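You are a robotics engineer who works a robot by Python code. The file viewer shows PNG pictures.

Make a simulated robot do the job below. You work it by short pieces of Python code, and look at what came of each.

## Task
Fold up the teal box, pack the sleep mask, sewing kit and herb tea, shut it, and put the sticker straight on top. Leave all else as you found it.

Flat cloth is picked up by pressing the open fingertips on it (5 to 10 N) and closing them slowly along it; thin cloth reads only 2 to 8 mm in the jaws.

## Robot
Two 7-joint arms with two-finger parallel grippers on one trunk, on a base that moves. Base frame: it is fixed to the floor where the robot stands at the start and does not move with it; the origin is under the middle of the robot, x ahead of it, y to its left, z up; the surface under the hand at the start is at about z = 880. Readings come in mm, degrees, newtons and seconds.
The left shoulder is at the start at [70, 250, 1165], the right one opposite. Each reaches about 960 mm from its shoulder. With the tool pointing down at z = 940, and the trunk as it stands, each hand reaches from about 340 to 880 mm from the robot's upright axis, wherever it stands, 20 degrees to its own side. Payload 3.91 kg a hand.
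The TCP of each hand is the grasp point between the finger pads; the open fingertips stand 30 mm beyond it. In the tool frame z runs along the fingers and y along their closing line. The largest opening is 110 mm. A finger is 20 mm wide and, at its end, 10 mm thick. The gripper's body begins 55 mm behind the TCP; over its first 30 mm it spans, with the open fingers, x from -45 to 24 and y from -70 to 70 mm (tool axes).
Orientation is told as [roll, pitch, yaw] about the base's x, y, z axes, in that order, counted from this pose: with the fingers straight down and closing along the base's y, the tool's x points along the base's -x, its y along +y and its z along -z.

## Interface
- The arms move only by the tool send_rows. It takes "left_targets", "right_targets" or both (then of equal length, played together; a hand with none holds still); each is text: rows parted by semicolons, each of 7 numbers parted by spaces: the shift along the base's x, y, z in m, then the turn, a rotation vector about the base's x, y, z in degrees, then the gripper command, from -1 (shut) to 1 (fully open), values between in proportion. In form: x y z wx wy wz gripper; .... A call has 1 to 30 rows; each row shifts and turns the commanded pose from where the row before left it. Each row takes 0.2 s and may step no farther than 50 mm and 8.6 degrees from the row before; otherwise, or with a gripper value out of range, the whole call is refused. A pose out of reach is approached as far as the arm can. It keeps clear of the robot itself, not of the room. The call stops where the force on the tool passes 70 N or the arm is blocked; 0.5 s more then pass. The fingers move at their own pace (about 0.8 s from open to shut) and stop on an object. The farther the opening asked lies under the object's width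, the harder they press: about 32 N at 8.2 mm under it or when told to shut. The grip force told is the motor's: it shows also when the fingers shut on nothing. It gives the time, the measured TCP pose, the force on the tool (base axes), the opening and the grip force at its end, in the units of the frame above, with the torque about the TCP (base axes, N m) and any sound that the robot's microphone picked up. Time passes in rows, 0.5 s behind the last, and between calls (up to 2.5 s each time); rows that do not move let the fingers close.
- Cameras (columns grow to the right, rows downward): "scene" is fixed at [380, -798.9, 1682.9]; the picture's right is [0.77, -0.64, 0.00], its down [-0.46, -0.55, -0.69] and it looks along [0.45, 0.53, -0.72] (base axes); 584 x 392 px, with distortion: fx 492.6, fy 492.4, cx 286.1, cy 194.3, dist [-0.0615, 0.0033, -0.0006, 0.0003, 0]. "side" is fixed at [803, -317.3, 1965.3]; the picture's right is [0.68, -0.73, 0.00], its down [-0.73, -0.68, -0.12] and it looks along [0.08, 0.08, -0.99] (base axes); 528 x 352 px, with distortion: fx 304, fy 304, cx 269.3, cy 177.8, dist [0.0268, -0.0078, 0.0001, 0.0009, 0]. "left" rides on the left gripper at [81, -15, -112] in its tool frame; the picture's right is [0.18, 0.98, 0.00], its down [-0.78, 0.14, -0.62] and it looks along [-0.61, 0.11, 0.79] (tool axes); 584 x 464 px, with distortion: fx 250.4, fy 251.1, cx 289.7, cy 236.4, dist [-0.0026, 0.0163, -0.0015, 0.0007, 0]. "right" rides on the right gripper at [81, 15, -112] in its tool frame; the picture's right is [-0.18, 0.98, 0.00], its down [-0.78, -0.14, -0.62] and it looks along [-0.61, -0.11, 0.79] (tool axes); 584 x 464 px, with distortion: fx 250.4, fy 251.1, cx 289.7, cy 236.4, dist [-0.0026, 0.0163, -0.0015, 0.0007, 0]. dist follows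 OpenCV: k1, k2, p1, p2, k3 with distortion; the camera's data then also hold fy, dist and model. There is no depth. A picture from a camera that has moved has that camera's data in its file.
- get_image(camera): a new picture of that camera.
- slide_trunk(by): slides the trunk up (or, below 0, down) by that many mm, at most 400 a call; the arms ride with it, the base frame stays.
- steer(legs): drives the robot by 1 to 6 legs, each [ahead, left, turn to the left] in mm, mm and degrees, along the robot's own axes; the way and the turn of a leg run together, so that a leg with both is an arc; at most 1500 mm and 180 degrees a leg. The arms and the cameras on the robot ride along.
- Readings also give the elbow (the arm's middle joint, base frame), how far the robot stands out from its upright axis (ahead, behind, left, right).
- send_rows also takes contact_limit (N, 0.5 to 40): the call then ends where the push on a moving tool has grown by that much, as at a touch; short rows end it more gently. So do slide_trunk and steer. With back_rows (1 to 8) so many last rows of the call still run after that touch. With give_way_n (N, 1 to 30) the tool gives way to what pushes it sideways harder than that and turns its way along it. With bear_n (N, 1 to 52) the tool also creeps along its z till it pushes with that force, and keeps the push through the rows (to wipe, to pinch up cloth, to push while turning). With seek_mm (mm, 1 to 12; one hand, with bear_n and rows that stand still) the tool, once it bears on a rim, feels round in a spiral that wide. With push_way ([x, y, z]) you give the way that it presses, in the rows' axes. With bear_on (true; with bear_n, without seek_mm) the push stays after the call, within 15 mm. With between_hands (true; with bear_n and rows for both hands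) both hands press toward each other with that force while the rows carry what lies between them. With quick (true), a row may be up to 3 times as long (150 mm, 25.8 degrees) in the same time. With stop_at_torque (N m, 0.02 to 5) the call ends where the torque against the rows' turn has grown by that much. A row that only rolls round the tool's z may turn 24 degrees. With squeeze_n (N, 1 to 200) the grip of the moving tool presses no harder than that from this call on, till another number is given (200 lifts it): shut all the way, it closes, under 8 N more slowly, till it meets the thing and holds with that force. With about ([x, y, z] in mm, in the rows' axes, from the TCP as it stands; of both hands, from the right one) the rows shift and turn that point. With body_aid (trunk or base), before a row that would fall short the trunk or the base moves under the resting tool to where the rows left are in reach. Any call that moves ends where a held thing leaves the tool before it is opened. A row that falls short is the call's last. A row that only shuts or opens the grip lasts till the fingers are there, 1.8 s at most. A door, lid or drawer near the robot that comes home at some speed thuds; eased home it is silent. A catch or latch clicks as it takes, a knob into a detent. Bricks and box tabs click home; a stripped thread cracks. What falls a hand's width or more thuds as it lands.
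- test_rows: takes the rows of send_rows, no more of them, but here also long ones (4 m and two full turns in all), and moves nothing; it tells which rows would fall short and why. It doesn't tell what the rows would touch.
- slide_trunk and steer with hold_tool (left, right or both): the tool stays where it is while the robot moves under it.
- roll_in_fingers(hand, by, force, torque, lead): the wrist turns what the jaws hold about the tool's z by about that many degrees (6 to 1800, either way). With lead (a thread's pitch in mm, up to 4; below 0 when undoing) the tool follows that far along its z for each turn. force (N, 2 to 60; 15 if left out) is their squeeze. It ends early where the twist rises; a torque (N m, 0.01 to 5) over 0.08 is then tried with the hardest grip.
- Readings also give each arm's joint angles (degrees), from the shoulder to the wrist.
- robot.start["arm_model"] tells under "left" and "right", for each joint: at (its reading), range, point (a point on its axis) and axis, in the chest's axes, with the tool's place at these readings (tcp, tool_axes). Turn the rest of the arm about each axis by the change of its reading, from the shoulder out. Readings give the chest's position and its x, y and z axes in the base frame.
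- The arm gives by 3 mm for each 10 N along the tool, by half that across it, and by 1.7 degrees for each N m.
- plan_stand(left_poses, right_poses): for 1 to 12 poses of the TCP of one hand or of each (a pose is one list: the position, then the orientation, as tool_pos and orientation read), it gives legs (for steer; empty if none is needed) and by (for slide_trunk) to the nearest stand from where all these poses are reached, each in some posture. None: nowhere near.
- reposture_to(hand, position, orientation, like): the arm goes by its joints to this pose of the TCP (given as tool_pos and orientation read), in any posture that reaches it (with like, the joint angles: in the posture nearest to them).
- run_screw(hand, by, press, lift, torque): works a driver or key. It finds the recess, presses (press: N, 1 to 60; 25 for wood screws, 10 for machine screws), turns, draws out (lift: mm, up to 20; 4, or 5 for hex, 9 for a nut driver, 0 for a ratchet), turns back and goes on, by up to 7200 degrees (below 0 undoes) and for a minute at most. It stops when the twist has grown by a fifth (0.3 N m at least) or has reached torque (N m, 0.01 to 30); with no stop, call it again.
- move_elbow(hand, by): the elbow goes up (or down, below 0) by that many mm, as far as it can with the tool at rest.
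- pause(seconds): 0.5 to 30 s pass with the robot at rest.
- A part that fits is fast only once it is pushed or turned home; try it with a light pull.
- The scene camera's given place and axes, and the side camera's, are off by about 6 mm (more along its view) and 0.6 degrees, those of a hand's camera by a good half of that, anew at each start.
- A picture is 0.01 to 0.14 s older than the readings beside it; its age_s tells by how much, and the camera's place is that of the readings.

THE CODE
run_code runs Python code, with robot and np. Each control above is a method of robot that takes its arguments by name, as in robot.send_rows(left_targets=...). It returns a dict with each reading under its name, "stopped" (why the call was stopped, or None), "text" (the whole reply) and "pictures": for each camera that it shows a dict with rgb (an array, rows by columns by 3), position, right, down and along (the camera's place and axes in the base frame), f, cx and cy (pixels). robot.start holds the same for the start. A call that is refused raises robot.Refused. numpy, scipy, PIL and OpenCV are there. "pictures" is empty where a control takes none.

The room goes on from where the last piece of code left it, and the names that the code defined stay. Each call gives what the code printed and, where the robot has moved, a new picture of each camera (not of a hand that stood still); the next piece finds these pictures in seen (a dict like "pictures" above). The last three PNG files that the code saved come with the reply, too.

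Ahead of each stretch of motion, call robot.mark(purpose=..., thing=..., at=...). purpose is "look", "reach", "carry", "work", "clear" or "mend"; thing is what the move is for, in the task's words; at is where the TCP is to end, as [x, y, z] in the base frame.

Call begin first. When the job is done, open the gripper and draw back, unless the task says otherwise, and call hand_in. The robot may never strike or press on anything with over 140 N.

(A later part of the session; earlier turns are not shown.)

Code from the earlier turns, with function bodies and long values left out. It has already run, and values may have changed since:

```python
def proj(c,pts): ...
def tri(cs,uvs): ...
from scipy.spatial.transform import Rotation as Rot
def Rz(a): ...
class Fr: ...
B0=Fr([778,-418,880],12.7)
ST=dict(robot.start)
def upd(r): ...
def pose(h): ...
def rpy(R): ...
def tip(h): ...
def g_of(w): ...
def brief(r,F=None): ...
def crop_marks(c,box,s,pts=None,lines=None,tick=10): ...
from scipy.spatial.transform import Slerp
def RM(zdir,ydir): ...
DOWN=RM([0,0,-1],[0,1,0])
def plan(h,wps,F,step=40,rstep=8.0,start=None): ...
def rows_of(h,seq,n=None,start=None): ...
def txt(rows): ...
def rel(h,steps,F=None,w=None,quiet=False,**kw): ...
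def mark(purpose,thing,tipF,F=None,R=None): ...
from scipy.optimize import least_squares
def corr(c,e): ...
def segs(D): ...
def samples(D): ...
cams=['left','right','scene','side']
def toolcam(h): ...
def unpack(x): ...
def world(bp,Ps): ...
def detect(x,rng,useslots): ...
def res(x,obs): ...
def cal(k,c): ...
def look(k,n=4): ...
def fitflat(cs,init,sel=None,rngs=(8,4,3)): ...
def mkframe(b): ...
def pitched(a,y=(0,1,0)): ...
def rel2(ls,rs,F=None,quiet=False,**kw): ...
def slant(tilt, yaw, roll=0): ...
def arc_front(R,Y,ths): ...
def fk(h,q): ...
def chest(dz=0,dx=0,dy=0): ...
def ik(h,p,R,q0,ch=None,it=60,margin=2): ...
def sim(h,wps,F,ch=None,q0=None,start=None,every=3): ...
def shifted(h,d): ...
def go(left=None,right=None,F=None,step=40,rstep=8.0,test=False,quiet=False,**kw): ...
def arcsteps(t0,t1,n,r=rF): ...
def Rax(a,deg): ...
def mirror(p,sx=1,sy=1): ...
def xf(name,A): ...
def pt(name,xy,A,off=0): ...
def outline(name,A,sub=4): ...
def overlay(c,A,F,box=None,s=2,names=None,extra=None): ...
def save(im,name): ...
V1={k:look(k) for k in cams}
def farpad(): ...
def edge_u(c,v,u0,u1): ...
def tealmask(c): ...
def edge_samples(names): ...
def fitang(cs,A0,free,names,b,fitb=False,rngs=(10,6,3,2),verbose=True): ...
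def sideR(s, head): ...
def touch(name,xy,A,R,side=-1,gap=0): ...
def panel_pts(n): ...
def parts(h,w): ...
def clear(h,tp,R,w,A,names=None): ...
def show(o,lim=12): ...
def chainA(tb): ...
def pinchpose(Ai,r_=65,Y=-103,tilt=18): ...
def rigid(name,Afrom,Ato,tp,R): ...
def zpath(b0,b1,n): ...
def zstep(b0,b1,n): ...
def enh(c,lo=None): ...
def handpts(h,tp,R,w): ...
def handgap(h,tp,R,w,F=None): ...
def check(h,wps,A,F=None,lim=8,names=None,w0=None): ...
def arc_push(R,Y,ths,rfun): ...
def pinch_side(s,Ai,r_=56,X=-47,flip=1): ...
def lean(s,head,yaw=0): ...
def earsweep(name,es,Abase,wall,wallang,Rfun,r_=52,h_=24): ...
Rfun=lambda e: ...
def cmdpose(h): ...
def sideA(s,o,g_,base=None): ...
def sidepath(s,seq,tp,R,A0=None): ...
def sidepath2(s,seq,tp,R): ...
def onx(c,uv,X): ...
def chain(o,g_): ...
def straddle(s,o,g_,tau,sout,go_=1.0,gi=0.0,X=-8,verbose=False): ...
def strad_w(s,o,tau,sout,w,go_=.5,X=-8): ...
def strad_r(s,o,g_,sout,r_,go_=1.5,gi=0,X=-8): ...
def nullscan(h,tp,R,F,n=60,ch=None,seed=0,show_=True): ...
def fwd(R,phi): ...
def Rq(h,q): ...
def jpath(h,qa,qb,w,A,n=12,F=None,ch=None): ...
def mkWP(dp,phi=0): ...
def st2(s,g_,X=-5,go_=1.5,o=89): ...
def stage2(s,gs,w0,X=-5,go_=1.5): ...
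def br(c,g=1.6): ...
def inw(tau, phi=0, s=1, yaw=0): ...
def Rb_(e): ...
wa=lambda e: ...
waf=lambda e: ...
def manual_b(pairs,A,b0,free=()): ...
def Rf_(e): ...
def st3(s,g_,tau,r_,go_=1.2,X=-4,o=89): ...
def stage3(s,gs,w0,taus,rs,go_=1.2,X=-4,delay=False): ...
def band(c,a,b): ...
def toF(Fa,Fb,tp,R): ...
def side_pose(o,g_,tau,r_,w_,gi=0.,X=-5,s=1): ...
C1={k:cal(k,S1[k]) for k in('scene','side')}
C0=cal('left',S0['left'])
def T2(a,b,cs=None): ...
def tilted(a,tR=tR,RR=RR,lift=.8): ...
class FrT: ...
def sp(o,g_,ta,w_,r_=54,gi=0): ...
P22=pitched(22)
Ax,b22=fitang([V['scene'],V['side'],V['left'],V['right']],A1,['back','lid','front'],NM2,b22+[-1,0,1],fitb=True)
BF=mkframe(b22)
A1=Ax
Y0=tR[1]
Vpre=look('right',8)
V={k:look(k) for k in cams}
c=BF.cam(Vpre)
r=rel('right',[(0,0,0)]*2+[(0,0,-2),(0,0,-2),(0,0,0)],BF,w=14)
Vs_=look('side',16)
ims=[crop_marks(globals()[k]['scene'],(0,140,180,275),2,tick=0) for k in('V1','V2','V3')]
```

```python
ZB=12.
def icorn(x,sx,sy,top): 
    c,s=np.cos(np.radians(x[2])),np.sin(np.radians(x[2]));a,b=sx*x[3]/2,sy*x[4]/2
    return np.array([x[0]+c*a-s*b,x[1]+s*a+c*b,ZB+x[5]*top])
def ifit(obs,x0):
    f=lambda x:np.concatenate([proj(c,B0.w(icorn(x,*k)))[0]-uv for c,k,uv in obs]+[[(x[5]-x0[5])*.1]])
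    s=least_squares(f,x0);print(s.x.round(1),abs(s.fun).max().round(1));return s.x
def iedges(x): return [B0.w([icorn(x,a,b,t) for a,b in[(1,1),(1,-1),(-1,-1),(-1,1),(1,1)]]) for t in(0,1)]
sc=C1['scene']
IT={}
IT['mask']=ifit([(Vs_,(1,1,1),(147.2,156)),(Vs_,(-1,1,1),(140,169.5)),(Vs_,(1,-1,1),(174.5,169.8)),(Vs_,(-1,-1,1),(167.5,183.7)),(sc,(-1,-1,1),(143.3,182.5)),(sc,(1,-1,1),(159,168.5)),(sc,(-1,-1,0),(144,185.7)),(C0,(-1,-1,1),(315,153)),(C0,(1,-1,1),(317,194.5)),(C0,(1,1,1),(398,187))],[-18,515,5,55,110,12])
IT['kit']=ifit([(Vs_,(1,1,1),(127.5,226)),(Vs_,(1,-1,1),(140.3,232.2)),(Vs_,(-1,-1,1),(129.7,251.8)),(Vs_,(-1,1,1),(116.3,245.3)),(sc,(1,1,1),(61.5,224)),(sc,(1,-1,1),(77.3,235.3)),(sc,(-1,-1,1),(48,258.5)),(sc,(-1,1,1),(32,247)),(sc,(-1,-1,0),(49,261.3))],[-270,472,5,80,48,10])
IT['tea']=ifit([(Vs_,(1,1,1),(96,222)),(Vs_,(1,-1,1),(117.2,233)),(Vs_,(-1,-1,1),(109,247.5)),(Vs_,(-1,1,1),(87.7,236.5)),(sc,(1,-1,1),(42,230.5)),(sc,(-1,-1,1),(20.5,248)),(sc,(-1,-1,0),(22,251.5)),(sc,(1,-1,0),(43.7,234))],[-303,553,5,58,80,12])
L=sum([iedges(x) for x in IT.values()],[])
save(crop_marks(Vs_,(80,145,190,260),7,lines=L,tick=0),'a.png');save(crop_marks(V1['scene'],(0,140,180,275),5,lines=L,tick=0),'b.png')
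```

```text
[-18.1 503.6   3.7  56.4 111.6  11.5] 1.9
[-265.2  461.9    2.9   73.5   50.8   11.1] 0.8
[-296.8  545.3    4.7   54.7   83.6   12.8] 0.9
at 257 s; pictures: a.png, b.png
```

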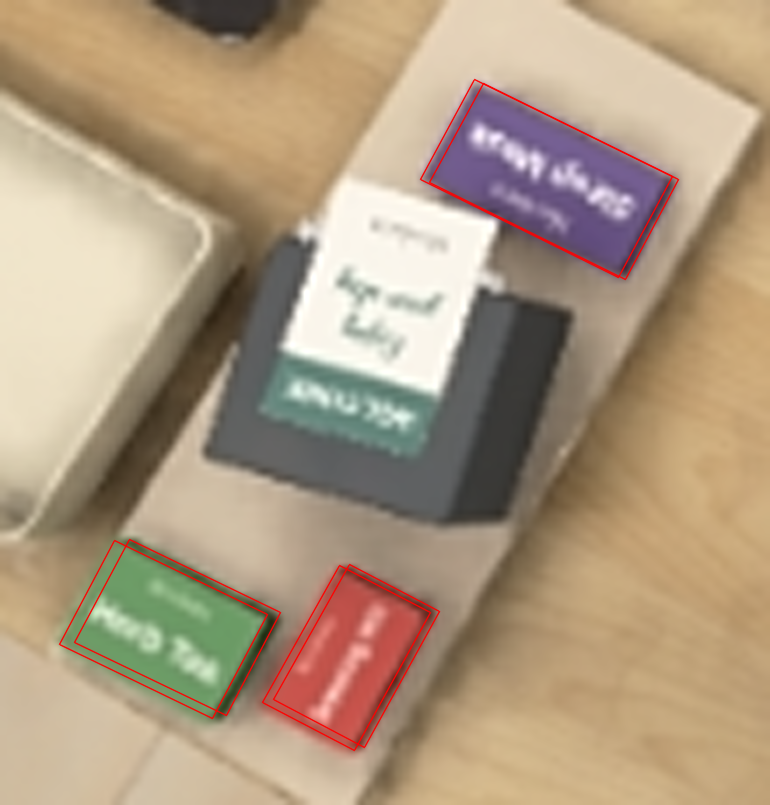

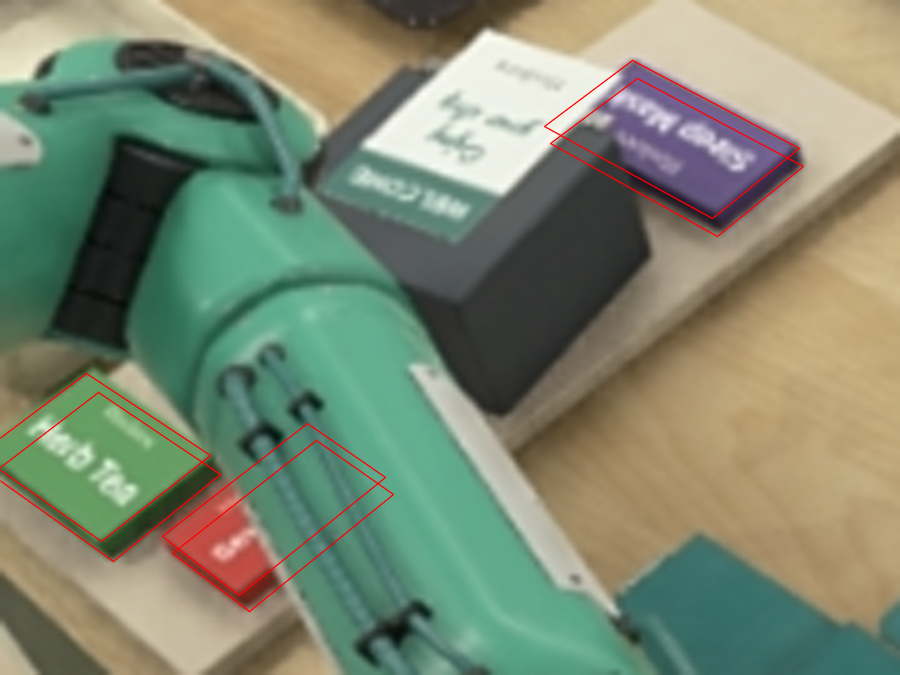

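```python
def flap_pose(s,Ai,a=103,b=44,tilt=15):
    n='du'+('L' if s>0 else 'R');Q,t=xf(n,Ai);c,s_=np.cos(np.radians(tilt)),np.sin(np.radians(tilt))
    z=Q@np.array([-c,-s*s_,0]);x=Q@np.array([-s_,s*c,0])
    return pt(n,[155+a,s*(109+b)],Ai)[0],np.stack([x,np.cross(z,x),z],1)
def tuck_pose(Ai,r_=38,Y=-84,s=-1,cam=-1,tilt=0):
    Q,t=xf('tuck',Ai);c,s_=np.cos(np.radians(tilt)),np.sin(np.radians(tilt))
    z=Q@np.array([s_,-s*c,0]);x=Q@np.array([cam*c,cam*s*s_,0])
    return pt('tuck',[303.5+r_,Y],Ai)[0],np.stack([x,np.cross(z,x),z],1)
def LA(theta=None,du=0,tk=0,base=None):
    d=dict(base or A1);d.update(duL=du,duR=du,tuck=tk)
    if theta is not None: d['lid']=180-theta-d['back']
    return d
A1.update(efL=90,ebL=90)
c_,C_=chest();ch2=(c_+C_[:,0]*140,C_)
def track(h,poses,F,q0,ch):
    q=np.array(q0,float);c,C=ch;prev=None
    for tp,R in poses:
        if prev is None: seq=[(tp,R)]
        else:
            sl=Slerp([0,1],Rot.from_matrix([prev[1],R]));seq=[(prev[0]+(tp-prev[0])*u,sl(u).as_matrix()) for u in np.linspace(0,1,9)[1:]]
        em=0
        for t_,R_ in seq:
            Rb=F.R@R_;q,e=ik(h,F.w(t_)-30*Rb[:,2],Rb,q,ch);em=max(em,e)
        print(' ',tp.round(),R[:,2].round(2),q.round().astype(int),'err %.0f'%em,'elb',F.l(C@fk(h,q)[2][3]+c).round());prev=(tp,R)
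    return q
cur=lambda h,F=None:((F or BF).l(tip(h)),(F or BF).R.T@pose(h)[1])
for h,s in(('left',1),('right',-1)):
    print(h)
    P=[cur(h)]+[flap_pose(s,LA(th,du)) for th,du in[(96,0),(96,50),(90,100),(60,100),(34,92)]]
    if s<0: P+=[(np.array([-120,-150,170.]),P[-1][1])]+[tuck_pose(LA(th,90,tk)) for th,tk in[(34,0),(34,50),(34,97),(20,97)]]
    track(h,P,BF,ST[h+'_joint angles'],ch2)
print('left pack')
tb=lambda p:BF.l(B0.w(p))
track('left',[cur('left'),(tb([-16,462,150]),Rz(95)@DOWN),(tb([-16,462,14]),Rz(95)@DOWN),(np.array([-34,-58,5.]),DOWN),(tb([-250,462,14]),DOWN),(tb([-297,545,14]),DOWN),(np.array([5,68,5.]),Rz(-90)@DOWN)],BF,ST['left_joint angles'],ch2)
```

```text
left
  [ 33. 117.  16.] [ 0.38  0.02 -0.93] [ 71  17 -99  99  46 -79  91] err 0 elb [-104.  472.  295.]
  [ 92. 153. 182.] [-0.1  -0.26 -0.96] [ 87  24 -90  83 100 -79 -32] err 0 elb [-96. 515. 406.]
  [ 59. 137. 186.] [ 0.1  -0.17 -0.98] [ 92  24 -96  97  88 -74  33] err 0 elb [-97. 517. 435.]
  [ 38. 101. 183.] [ 0.25  0.04 -0.97] [  94   14 -100  100   77  -82   96] err 0 elb [-77. 453. 452.]
  [ -7. 101. 147.] [ 0.7   0.04 -0.71] [  93   10 -113  119   40  -90  127] err 0 elb [-71. 424. 438.]
  [-28. 107. 101.] [ 0.95  0.01 -0.33] [  87   -1 -133  118   12 -107  139] err 0 elb [-68. 353. 391.]
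right
  [  41. -114.   10.] [ 0.36  0.   -0.93] [  50   50  -73  111 -138   75 -117] err 0 elb [-238. -425.  257.]
  [  92. -153.  182.] [-0.1   0.26 -0.96] [  69   49  -64   89  -88   95 -170] err 208 elb [-187. -418.  338.]
  [  59. -137.  186.] [ 0.1   0.17 -0.98] [  80   56  -82  106  -93   81 -168] err 182 elb [-210. -450.  391.]
  [  38. -101.  183.] [ 0.25 -0.04 -0.97] [  81   50  -84  116 -110   88 -103] err 0 elb [-181. -424.  386.]
  [  -7. -101.  147.] [ 0.7  -0.04 -0.71] [  69   57  -93  137 -157   84  -82] err 0 elb [-227. -454.  345.]
  [ -28. -107.  101.] [ 0.95 -0.01 -0.33] [ 100   22 -145  137 -162  100  -25] err 80 elb [ -79. -263.  477.]
  [-120. -150.  170.] [ 0.95 -0.01 -0.33] [ 108   26 -145  142 -162  112  -20] err 140 elb [-100. -291.  525.]
  [-73. -84. 184.] [0. 1. 0.] [ 114  -21 -145  142 -162  113   36] err 505 elb [-115.   26.  563.]
  [-78. -84. 152.] [0. 1. 0.] [ 110  -21 -145  142 -162  113  -17] err 510 elb [-107.   26.  539.]
  [-59. -84. 129.] [0. 1. 0.] [ 109  -21 -145  142 -162  113  -64] err 518 elb [-104.   26.  531.]
  [-66. -84.  94.] [0. 1. 0.] [ 105  -21 -145  141 -162  113  -82] err 523 elb [-98.  27. 507.]
left pack
  [ 33. 117.  16.] [ 0.38  0.02 -0.93] [ 71  17 -99  99  46 -79  91] err 0 elb [-104.  472.  295.]
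  [198. 498. 150.] [ 0.  0. -1.] [ 78  39 -75  62  78 -92 115] err 0 elb [-156.  608.  363.]
  [198. 498.  14.] [ 0.  0. -1.] [ 68  35 -77  54  75 -80 112] err 0 elb [-155.  584.  305.]
  [-34. -58.   5.] [ 0.  0. -1.] [ 67  -7 -93  74  68 -84  82] err 0 elb [-103.  303.  272.]
  [-36. 491.  14.] [ 0.  0. -1.] [ 69  65 -94 107  74 -71  44] err 0 elb [-298.  721.  359.]
  [-85. 573.  14.] [ 0.  0. -1.] [ 68  77 -95 110  75 -67  35] err 0 elb [-373.  751.  383.]
  [ 5. 68.  5.] [ 0.  0. -1.] [ 73   9 -99  86  74 -78 -12] err 0 elb [-88. 417. 309.]
at 257 s; pictures: none, as the robot has not moved
```

```python
for dx in(140,70):
  chx=(c_+C_[:,0]*dx,C_)
  for h,s in(('right',-1),('left',1)):
    for cam in(-1,1):
        print('dx',dx,h,'cam',cam)
        P=[flap_pose(s,LA(th,du)) for th,du in[(96,0),(90,100),(34,92)]]
        P+=[(np.array([-110,s*130,150.]),P[-1][1])]+[tuck_pose(LA(th,90,tk),Y=s*84,s=s,cam=cam) for th,tk in[(34,0),(34,50),(34,97),(20,97)]]
        track(h,P,BF,[80,35,-80,85,100,-79,-32],chx)
```

```text
dx 140 right cam -1
  [  92. -153.  182.] [-0.1   0.26 -0.96] [ 80  51 -81  89  99 -86 -50] err 0 elb [-185. -428.  387.]
  [  38. -101.  183.] [ 0.25 -0.04 -0.97] [ 82  50 -85 116  70 -88  77] err 0 elb [-181. -424.  391.]
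  [ -28. -107.  101.] [ 0.95 -0.01 -0.33] [  55   57 -106  134  -29  -84  107] err 0 elb [-259. -456.  291.]
  [-110. -130.  150.] [ 0.95 -0.01 -0.33] [  53   66 -111  142  -36  -90  104] err 55 elb [-308. -490.  313.]
  [-73. -84. 184.] [0. 1. 0.] [  90   68 -131  108 -162  -55  165] err 30 elb [-286. -498.  416.]
  [-78. -84. 152.] [0. 1. 0.] [  84   67 -128  106 -162  -56  112] err 0 elb [-279. -494.  399.]
  [-59. -84. 129.] [0. 1. 0.] [  79   64 -124  100 -162  -58   65] err 0 elb [-263. -483.  381.]
  [-66. -84.  94.] [0. 1. 0.] [  73   62 -122   97 -162  -59   48] err 0 elb [-258. -477.  359.]
dx 140 right cam 1
  [  92. -153.  182.] [-0.1   0.26 -0.96] [ 80  51 -81  89  99 -86 -50] err 0 elb [-185. -428.  387.]
  [  38. -101.  183.] [ 0.25 -0.04 -0.97] [ 82  50 -85 116  70 -88  77] err 0 elb [-181. -424.  391.]
  [ -28. -107.  101.] [ 0.95 -0.01 -0.33] [  55   57 -106  134  -29  -84  107] err 0 elb [-259. -456.  291.]
  [-110. -130.  150.] [ 0.95 -0.01 -0.33] [  53   66 -111  142  -36  -90  104] err 55 elb [-308. -490.  313.]
  [-73. -84. 184.] [0. 1. 0.] [ 22  68 -46 108 162 -55  17] err 85 elb [-374. -498.  280.]
  [-78. -84. 152.] [0. 1. 0.] [ 12  62 -35 106 154 -59 -30] err 0 elb [-392. -482.  237.]
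  [-59. -84. 129.] [0. 1. 0.] [  8  53 -26 100 144 -65 -70] err 0 elb [-396. -448.  184.]
  [-66. -84.  94.] [0. 1. 0.] [  5  49 -24  97 140 -68 -86] err 0 elb [-408. -431.  162.]
dx 140 left cam -1
  [ 92. 153. 182.] [-0.1  -0.26 -0.96] [ 83  23 -84  83  96 -83 -32] err 0 elb [-98. 513. 381.]
  [ 38. 101. 183.] [ 0.25  0.04 -0.97] [ 86  15 -90 100  71 -90  94] err 0 elb [-78. 457. 401.]
  [-28. 107. 101.] [ 0.95  0.01 -0.33] [  79    6 -126  118    3 -109  128] err 0 elb [-77. 395. 340.]
  [-110.  130.  150.] [ 0.95  0.01 -0.33] [ 102  -17 -139  133   34 -113  164] err 11 elb [-90. 244. 489.]
  [-73.  84. 184.] [ 0. -1.  0.] [  99   26 -145  112 -108  -50  127] err 22 elb [-108.  536.  471.]
  [-78.  84. 152.] [ 0. -1.  0.] [  92   29 -139  109 -114  -46   78] err 0 elb [-115.  556.  422.]
  [-59.  84. 129.] [ 0. -1.  0.] [  85   31 -133  103 -123  -43   38] err 0 elb [-124.  566.  382.]
  [-66.  84.  94.] [ 0. -1.  0.] [  79   31 -131  100 -127  -43   23] err 0 elb [-130.  566.  348.]
dx 140 left cam 1
  [ 92. 153. 182.] [-0.1  -0.26 -0.96] [ 83  23 -84  83  96 -83 -32] err 0 elb [-98. 513. 381.]
  [ 38. 101. 183.] [ 0.25  0.04 -0.97] [ 86  15 -90 100  71 -90  94] err 0 elb [-78. 457. 401.]
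  [-28. 107. 101.] [ 0.95  0.01 -0.33] [  79    6 -126  118    3 -109  128] err 0 elb [-77. 395. 340.]
  [-110.  130.  150.] [ 0.95  0.01 -0.33] [ 102  -17 -139  133   34 -113  164] err 11 elb [-90. 244. 489.]
  [-73.  84. 184.] [ 0. -1.  0.] [ 65  44 -99 112  14  24 170] err 0 elb [-199.  633.  299.]
  [-78.  84. 152.] [ 0. -1.  0.] [ 53  43 -88 109  -5  25 133] err 0 elb [-229.  630.  245.]
  [-59.  84. 129.] [ 0. -1.  0.] [ 44  40 -77 103 -22  30  99] err 0 elb [-250.  614.  201.]
  [-66.  84.  94.] [ 0. -1.  0.] [ 37  39 -73 100 -26  33  84] err 0 elb [-270.  603.  173.]
dx 70 right cam -1
  [  92. -153.  182.] [-0.1   0.26 -0.96] [ 82  42 -81  72  99 -89 -58] err 0 elb [-213. -384.  388.]
  [  38. -101.  183.] [ 0.25 -0.04 -0.97] [ 84  45 -87 103  71 -85  70] err 0 elb [-224. -399.  398.]
  [ -28. -107.  101.] [ 0.95 -0.01 -0.33] [  59   54 -103  126  -22  -76  106] err 0 elb [-307. -447.  298.]
  [-110. -130.  150.] [ 0.95 -0.01 -0.33] [  58   64 -105  141  -26  -83  104] err 0 elb [-354. -483.  322.]
  [-73. -84. 184.] [0. 1. 0.] [  87   62 -125   97 -161  -59  170] err 0 elb [-314. -476.  407.]
  [-78. -84. 152.] [0. 1. 0.] [  81   61 -121   95 -162  -60  118] err 0 elb [-312. -473.  385.]
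  [-59. -84. 129.] [0. 1. 0.] [  77   57 -119   89 -162  -62   71] err 0 elb [-296. -460.  367.]
  [-66. -84.  94.] [0. 1. 0.] [  72   56 -118   86 -162  -63   54] err 0 elb [-293. -453.  346.]
dx 70 right cam 1
  [  92. -153.  182.] [-0.1   0.26 -0.96] [ 82  42 -81  72  99 -89 -58] err 0 elb [-213. -384.  388.]
  [  38. -101.  183.] [ 0.25 -0.04 -0.97] [ 84  45 -87 103  71 -85  70] err 0 elb [-224. -399.  398.]
  [ -28. -107.  101.] [ 0.95 -0.01 -0.33] [  59   54 -103  126  -22  -76  106] err 0 elb [-307. -447.  298.]
  [-110. -130.  150.] [ 0.95 -0.01 -0.33] [  58   64 -105  141  -26  -83  104] err 0 elb [-354. -483.  322.]
  [-73. -84. 184.] [0. 1. 0.] [ 35  61 -55  97 162 -59  20] err 6 elb [-389. -478.  268.]
  [-78. -84. 152.] [0. 1. 0.] [ 26  57 -44  95 154 -62 -27] err 0 elb [-405. -462.  227.]
  [-59. -84. 129.] [0. 1. 0.] [ 22  49 -35  89 145 -68 -70] err 0 elb [-403. -429.  183.]
  [-66. -84.  94.] [0. 1. 0.] [ 18  46 -33  86 142 -70 -86] err 0 elb [-413. -415.  163.]
dx 70 left cam -1
  [ 92. 153. 182.] [-0.1  -0.26 -0.96] [ 84  17 -84  65  97 -85 -43] err 0 elb [-152.  467.  386.]
  [ 38. 101. 183.] [ 0.25  0.04 -0.97] [ 88  13 -92  87  73 -86  84] err 0 elb [-144.  440.  411.]
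  [-28. 107. 101.] [ 0.95  0.01 -0.33] [  80   10 -122  111    2  -98  123] err 0 elb [-149.  421.  346.]
  [-110.  130.  150.] [ 0.95  0.01 -0.33] [  81   11 -121  127    3 -112  123] err 0 elb [-148.  429.  356.]
  [-73.  84. 184.] [ 0. -1.  0.] [ 100   23 -145  100 -112  -54  139] err 0 elb [-169.  514.  474.]
  [-78.  84. 152.] [ 0. -1.  0.] [  92   26 -139   98 -120  -50   90] err 0 elb [-175.  534.  426.]
  [-59.  84. 129.] [ 0. -1.  0.] [  85   28 -131   91 -129  -48   50] err 0 elb [-182.  543.  384.]
  [-66.  84.  94.] [ 0. -1.  0.] [  80   28 -129   89 -132  -48   35] err 0 elb [-187.  542.  351.]
dx 70 left cam 1
  [ 92. 153. 182.] [-0.1  -0.26 -0.96] [ 84  17 -84  65  97 -85 -43] err 0 elb [-152.  467.  386.]
  [ 38. 101. 183.] [ 0.25  0.04 -0.97] [ 88  13 -92  87  73 -86  84] err 0 elb [-144.  440.  411.]
  [-28. 107. 101.] [ 0.95  0.01 -0.33] [  80   10 -122  111    2  -98  123] err 0 elb [-149.  421.  346.]
  [-110.  130.  150.] [ 0.95  0.01 -0.33] [  81   11 -121  127    3 -112  123] err 0 elb [-148.  429.  356.]
  [-73.  84. 184.] [ 0. -1.  0.] [  88   33 -127  100   48   41  150] err 0 elb [-197.  574.  406.]
  [-78.  84. 152.] [ 0. -1.  0.] [  78   35 -116   98   35   38  106] err 0 elb [-215.  588.  348.]
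  [-59.  84. 129.] [ 0. -1.  0.] [  69   35 -106   91   21   38   70] err 0 elb [-228.  585.  302.]
  [-66.  84.  94.] [ 0. -1.  0.] [  63   35 -103   89   16   39   56] err 0 elb [-239.  580.  271.]
at 257 s; pictures: none, as the robot has not moved
```

```python
save(crop_marks(C0,(290,0,490,200),5),'a.png')
save(crop_marks(V1['scene'],(45,135,145,215),10,tick=5),'b.png')
for nm,a,b,c in[('far right',(358.5,176),(150.7,176),None),('far left',(435,155.5),(128.3,169.7),(97.3,145.5)),('near right',(343,45),(139.7,209.5),(91.5,188)),('near left',(447,8.5),(116.5,203),(65,179))]:
    cs=[C0,Vs_]+([V1['scene']] if c else []);p,e=tri(cs,[a,b]+([c] if c else []));print(nm,B0.l(p).round(1),np.round(e,1))
```

```text
far right [-42.2 486.7  88.7] [0. 0.]
far left [-60.2 560.9  87.8] [0.7 0.8 1.5]
near right [-152.3  459.6   87.2] [1.1 0.2 0.9]
near left [-169.7  535.1   83.2] [0.9 3.  3.9]
at 257 s; pictures: a.png, b.png
```

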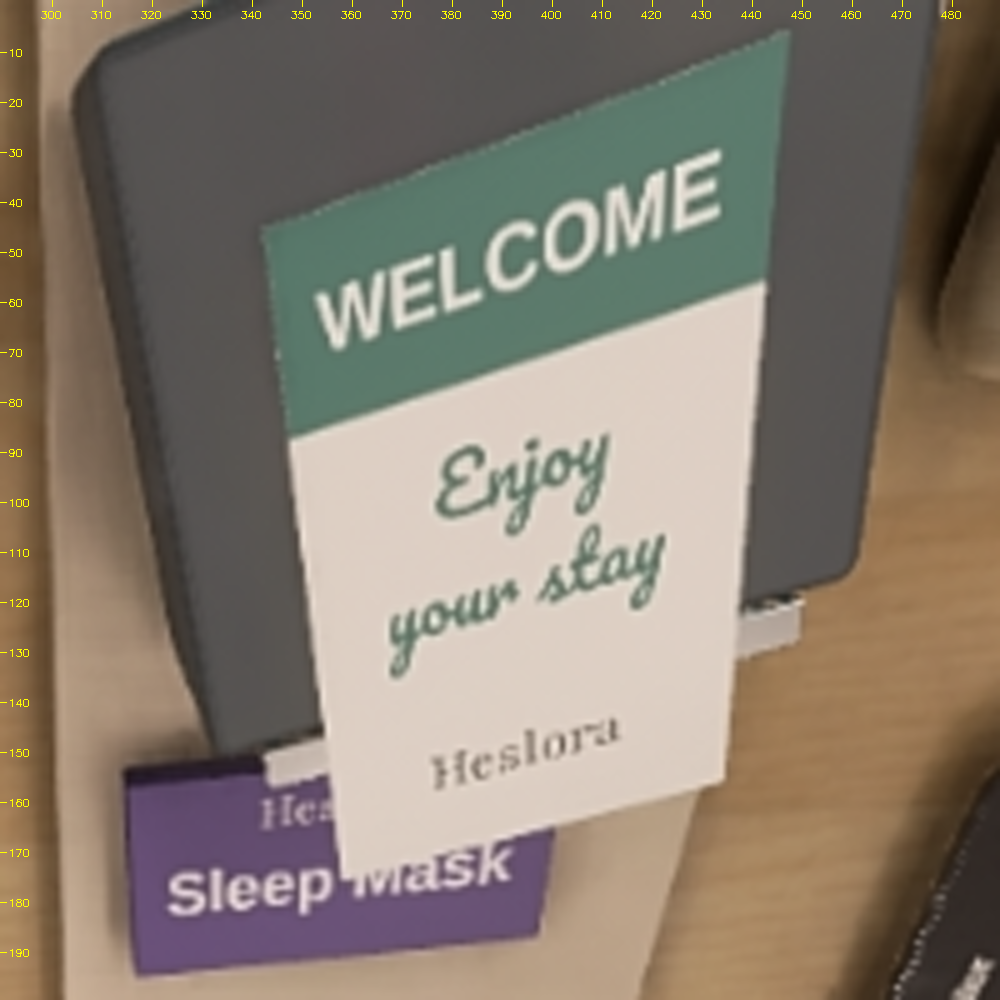

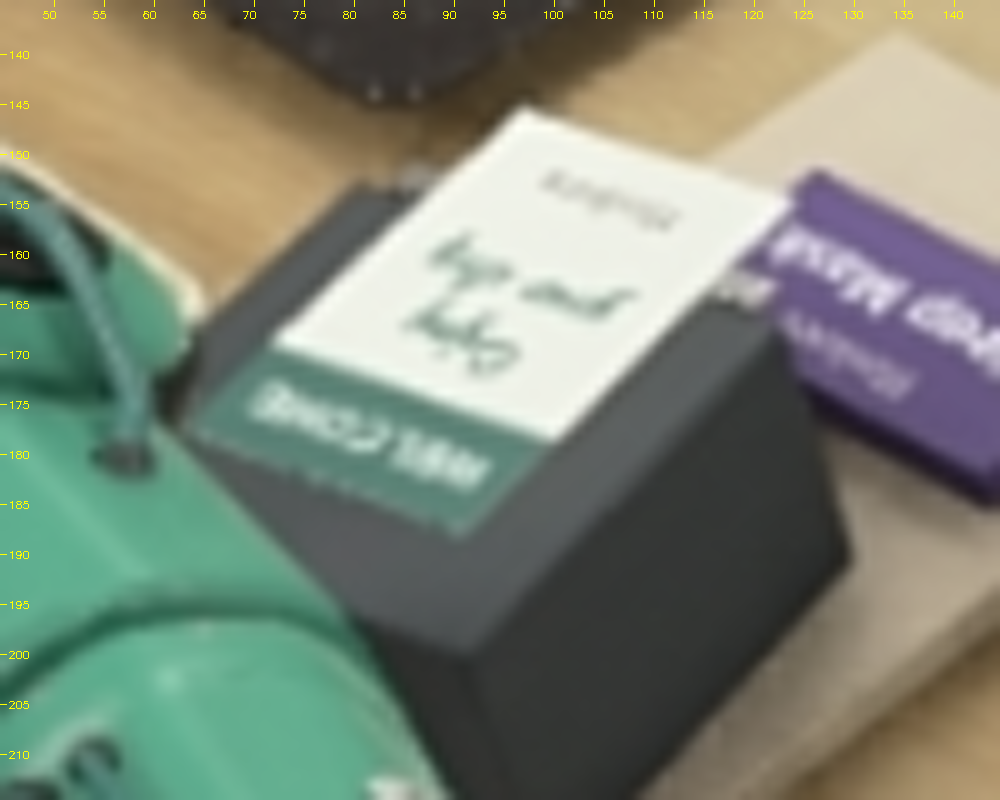

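```python
mark('clear','teal box walls',[5,-114,110],BF,P22)
r=rel('right',[(0,0,8),(0,0,8)],BF,w=26,quiet=True);print(r.get('heard'))
RM_=Rz(93.7)@DOWN
tb=lambda p:BF.l(B0.w(p));RB=BF.R.T@B0.R
tl,Rl=cur('left');tr,Rr=cur('right')
RW=Rz(-90)@DOWN
def mid(Ra,Rb,u): return Slerp([0,1],Rot.from_matrix([Ra,Rb]))(u).as_matrix()
WL=[(tl+[-30,0,88],Rl,30),(tb([-175,300,175]),mid(Rl,RB@RM_,.55),66),(tb([-136,462,170]),RB@RM_,66)]
WR=[(tr+[-30,0,88],Rr,30),([-30,-215,180],mid(Rr,RW,.55),34),([-60,-290,215],RW,34)]
check('left',WL,A1,lim=4);check('right',WR,A1,lim=4)
mark('reach','sleep mask',[-15,462,14.5],B0,RM_)
if go(left=WL,right=WR,F=BF,test=True):
    r=go(left=WL,right=WR,F=BF,squeeze_n=200)
    if not r['stopped']:
        r=upd(robot.steer(legs=[[120,0,0]]));brief(r)
V={k:look(k) for k in cams}
save(crop_marks(V['left'],(0,0,584,464),2,lines=iedges(IT['mask']),tick=20),'a.png')
```

```text
None
16 rows: every row is in reach
t 261.3 stopped: None
  left tip [ 80.3 495.4 171.1] z-axis [ 0. -0. -1.] y-axis [-1.   -0.09 -0.  ] F [ 0.4 -0.6 -0.3] w 65.9 gf 0.1 q [80, 37, -75, 58, 78, -93, 113] elb [-285.  590.  378.]
  right tip [ -61.4 -290.3  214.8] z-axis [-0.01  0.   -1.  ] y-axis [ 1.   -0.   -0.01] F [ 0.1 -0.6  0.3] w 34.6 gf 0.0 q [65, 58, -54, 95, -102, 105, -57] elb [-379. -465.  345.]
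  | left joints allow a turn about the tool's z of: [280.0, -60.0]
  | right joints allow a turn about the tool's z of: [230.0, -110.0]
  | robot x, y, heading: [-116.9, -522.6, 12.6]
  | stops so far: 2, the hardest at 73 N
t 263.3 stopped: None
  left tip [-12.1 462.4 168.9] z-axis [ 0.01 -0.   -1.  ] y-axis [-1.   -0.06 -0.01] F [0.6 0.4 0.1] w 65.9 gf 0.0 q [80, 37, -75, 58, 78, -93, 113] elb [-376.  570.  379.]
  right tip [-178.  -318.9  216.3] z-axis [-0.01 -0.   -1.  ] y-axis [ 1.   -0.03 -0.01] F [-0.8 -0.6 -0.1] w 34.6 gf 0.1 q [65, 58, -54, 95, -102, 106, -58] elb [-499. -486.  344.]
  | robot x, y, heading: [2.5, -495.2, 12.4]
  | stops so far: 2, the hardest at 73 N
at 263 s; pictures: scene, right, left, side, a.png
```

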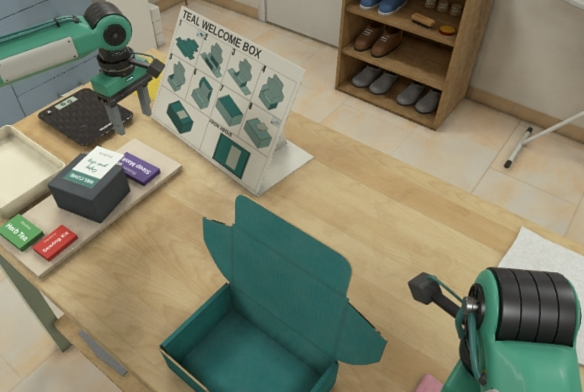

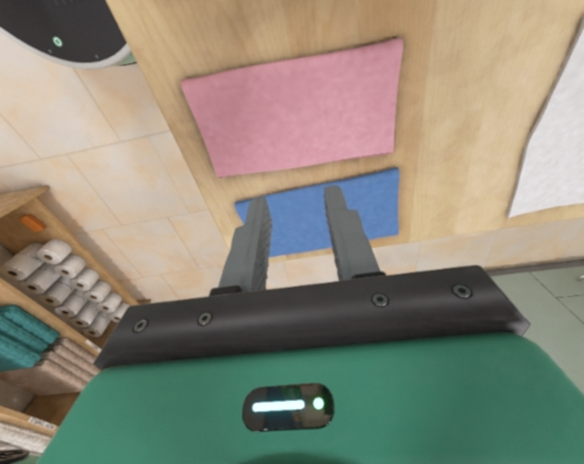

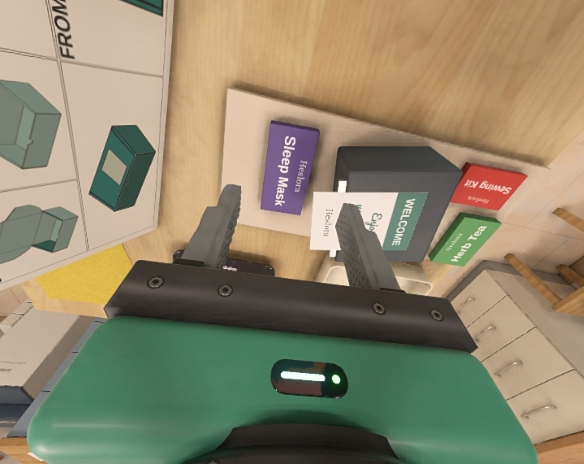

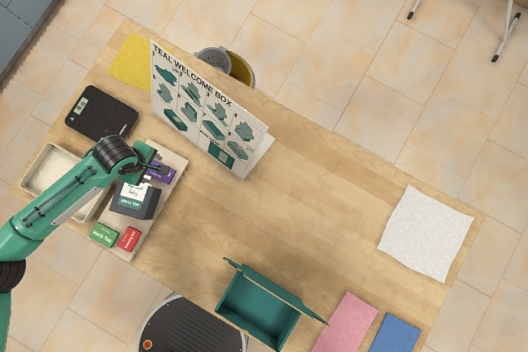

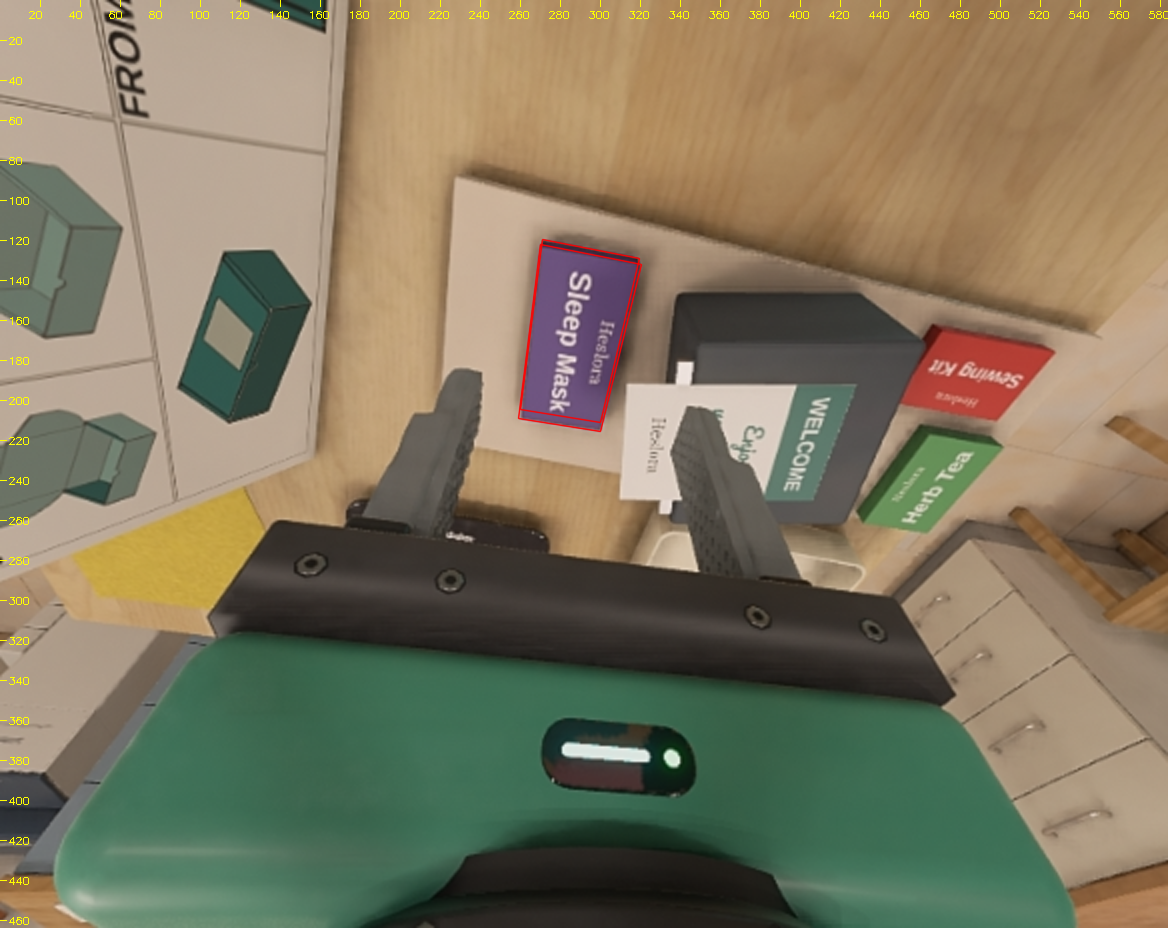

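```python
import inspect
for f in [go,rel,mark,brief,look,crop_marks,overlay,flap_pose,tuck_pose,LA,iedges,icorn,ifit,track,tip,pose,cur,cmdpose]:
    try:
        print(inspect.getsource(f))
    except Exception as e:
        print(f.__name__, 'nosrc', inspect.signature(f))
print(IT)
print(b22, A1)
```

```text
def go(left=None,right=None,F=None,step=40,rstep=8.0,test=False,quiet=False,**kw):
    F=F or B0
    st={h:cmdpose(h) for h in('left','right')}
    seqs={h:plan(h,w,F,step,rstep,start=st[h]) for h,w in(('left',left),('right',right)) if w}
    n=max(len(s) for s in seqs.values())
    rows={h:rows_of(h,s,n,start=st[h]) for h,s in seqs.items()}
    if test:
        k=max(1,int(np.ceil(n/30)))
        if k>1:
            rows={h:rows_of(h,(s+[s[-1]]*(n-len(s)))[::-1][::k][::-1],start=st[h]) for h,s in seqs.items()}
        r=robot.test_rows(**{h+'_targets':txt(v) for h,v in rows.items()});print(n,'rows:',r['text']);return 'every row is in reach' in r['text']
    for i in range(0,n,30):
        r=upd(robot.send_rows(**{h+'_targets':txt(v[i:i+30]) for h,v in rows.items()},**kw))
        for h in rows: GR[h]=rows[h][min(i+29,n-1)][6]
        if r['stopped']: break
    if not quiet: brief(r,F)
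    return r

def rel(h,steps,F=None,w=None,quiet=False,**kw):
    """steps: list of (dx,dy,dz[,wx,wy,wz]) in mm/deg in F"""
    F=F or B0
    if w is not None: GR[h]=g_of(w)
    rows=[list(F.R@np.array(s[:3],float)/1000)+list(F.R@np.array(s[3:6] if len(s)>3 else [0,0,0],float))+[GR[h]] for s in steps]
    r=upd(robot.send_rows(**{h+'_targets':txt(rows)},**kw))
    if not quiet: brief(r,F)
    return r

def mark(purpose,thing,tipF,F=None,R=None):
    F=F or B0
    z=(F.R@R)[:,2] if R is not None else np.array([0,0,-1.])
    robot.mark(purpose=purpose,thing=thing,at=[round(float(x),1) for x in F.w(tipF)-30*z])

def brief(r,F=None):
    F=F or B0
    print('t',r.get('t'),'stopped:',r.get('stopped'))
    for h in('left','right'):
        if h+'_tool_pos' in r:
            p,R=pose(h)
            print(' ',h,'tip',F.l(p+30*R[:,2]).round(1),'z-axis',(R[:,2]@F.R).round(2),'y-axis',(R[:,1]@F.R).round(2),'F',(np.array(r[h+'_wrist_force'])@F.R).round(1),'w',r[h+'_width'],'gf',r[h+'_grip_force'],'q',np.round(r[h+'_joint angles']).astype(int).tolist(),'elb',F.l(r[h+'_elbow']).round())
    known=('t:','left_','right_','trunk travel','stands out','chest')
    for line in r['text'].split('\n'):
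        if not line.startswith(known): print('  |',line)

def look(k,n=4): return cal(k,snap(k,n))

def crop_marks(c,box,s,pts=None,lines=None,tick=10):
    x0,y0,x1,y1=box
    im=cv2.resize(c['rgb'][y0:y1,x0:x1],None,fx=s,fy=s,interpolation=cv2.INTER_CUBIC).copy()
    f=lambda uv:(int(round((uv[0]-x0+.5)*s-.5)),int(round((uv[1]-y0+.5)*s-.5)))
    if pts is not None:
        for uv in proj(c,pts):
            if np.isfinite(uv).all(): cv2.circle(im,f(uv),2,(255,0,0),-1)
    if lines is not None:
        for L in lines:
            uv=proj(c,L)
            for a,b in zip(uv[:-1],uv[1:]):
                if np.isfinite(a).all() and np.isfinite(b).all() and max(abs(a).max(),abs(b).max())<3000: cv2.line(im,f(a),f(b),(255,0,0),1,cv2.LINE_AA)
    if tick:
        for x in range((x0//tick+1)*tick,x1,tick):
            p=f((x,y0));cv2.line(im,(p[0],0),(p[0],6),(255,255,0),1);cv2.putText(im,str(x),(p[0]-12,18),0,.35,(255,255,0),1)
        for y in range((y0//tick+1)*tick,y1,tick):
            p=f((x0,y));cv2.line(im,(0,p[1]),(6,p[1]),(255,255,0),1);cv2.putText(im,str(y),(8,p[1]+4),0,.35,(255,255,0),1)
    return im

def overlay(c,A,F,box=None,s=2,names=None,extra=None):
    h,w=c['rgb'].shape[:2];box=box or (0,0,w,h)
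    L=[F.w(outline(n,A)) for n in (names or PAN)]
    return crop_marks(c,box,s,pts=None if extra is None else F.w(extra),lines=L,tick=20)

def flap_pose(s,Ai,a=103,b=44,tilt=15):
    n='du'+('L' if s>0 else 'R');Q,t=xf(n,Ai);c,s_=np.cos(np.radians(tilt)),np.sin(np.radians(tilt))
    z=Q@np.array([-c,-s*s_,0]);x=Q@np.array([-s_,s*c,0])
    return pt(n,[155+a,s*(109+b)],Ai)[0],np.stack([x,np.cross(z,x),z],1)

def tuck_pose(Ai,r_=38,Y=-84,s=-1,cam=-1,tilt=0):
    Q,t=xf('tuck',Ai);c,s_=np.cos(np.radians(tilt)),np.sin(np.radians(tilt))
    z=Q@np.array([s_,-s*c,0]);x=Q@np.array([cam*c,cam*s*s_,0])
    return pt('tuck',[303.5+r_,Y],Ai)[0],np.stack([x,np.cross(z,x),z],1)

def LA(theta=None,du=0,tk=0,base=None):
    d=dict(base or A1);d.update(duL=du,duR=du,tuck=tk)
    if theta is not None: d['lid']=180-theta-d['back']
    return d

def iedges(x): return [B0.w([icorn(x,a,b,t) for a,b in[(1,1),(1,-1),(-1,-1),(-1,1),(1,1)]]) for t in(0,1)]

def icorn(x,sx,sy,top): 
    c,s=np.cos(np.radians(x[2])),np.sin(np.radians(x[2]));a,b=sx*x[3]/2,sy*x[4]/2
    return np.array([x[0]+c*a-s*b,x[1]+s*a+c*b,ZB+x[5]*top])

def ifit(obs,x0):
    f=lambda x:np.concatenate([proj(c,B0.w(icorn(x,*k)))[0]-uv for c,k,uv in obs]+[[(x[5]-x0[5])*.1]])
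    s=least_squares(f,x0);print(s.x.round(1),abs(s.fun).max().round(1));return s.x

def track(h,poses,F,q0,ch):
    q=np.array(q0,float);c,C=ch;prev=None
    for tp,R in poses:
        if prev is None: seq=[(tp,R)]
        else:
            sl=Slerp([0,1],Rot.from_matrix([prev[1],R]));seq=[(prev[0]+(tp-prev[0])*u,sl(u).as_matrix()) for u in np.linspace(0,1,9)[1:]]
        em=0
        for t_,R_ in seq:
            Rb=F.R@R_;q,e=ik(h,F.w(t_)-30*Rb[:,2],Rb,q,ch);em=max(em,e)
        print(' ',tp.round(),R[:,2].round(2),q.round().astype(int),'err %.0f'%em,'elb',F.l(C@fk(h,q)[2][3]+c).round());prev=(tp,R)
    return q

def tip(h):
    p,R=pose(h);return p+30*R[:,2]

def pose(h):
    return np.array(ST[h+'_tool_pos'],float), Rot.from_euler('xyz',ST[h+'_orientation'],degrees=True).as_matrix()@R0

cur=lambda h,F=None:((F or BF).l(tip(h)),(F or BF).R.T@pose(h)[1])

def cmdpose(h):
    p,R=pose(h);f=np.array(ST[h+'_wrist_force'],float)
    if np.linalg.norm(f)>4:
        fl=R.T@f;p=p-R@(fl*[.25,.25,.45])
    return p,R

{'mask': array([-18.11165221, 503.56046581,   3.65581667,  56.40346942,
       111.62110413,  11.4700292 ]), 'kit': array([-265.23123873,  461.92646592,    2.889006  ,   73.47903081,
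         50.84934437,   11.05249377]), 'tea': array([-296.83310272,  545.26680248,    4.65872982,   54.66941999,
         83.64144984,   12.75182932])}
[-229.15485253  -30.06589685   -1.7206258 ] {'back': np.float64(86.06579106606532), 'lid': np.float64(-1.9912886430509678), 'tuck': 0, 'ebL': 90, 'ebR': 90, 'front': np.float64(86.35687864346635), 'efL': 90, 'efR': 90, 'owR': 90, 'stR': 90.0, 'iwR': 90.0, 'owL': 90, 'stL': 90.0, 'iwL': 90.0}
at 263 s; pictures: none, as the robot has not moved
```

```python
cl=look('left');cs=look('scene');cd=look('side')
L=[e for k in IT for e in iedges(IT[k])]
save('a.png',crop_marks(cl,(0,0,584,464),2,lines=L,tick=40))
save('b.png',crop_marks(cs,(0,0,584,392),2,tick=40))
save('c.png',crop_marks(cd,(100,0,428,300),3,tick=40))
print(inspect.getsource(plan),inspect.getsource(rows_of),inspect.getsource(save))
print(cur('left',B0),cur('right',B0))
```

```text
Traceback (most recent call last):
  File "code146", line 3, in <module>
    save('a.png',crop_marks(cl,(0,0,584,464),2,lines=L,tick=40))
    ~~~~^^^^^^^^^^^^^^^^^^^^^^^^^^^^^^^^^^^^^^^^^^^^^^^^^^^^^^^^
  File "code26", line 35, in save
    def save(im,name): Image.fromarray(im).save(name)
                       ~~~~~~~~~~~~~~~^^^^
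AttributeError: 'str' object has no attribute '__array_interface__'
at 263 s; pictures: none, as the robot has not moved
```

```python
save(crop_marks(cl,(0,0,584,464),2,lines=L,tick=40),'a.png')
save(crop_marks(cs,(0,0,584,392),2,tick=40),'b.png')
save(crop_marks(cd,(100,0,428,300),3,tick=40),'c.png')
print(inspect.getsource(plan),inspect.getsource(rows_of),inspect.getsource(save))
print(cur('left',B0),cur('right',B0))
```

```text
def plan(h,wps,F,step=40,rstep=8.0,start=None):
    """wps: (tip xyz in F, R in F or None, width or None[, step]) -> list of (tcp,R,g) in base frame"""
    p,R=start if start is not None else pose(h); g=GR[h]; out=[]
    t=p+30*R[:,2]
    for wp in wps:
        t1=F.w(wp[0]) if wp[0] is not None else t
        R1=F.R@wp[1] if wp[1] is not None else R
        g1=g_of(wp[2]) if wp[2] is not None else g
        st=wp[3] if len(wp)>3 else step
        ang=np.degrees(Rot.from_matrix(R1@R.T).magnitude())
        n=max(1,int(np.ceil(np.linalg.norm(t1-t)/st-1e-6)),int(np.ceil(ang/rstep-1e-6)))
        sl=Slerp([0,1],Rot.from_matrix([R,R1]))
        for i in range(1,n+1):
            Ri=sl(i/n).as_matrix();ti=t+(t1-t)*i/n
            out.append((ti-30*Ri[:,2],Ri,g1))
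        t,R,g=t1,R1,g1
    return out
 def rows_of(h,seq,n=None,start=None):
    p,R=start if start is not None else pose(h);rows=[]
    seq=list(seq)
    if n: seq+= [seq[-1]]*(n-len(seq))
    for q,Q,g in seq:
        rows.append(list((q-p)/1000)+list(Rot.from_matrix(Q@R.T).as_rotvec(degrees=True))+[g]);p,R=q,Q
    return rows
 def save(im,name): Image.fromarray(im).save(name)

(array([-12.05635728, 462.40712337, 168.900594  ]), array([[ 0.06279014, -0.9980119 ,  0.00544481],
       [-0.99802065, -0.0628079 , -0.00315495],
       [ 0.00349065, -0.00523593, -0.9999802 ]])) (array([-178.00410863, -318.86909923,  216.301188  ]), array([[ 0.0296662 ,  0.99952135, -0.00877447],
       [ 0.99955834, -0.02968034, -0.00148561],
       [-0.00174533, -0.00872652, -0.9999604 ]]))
at 263 s; pictures: a.png, b.png, c.png
```

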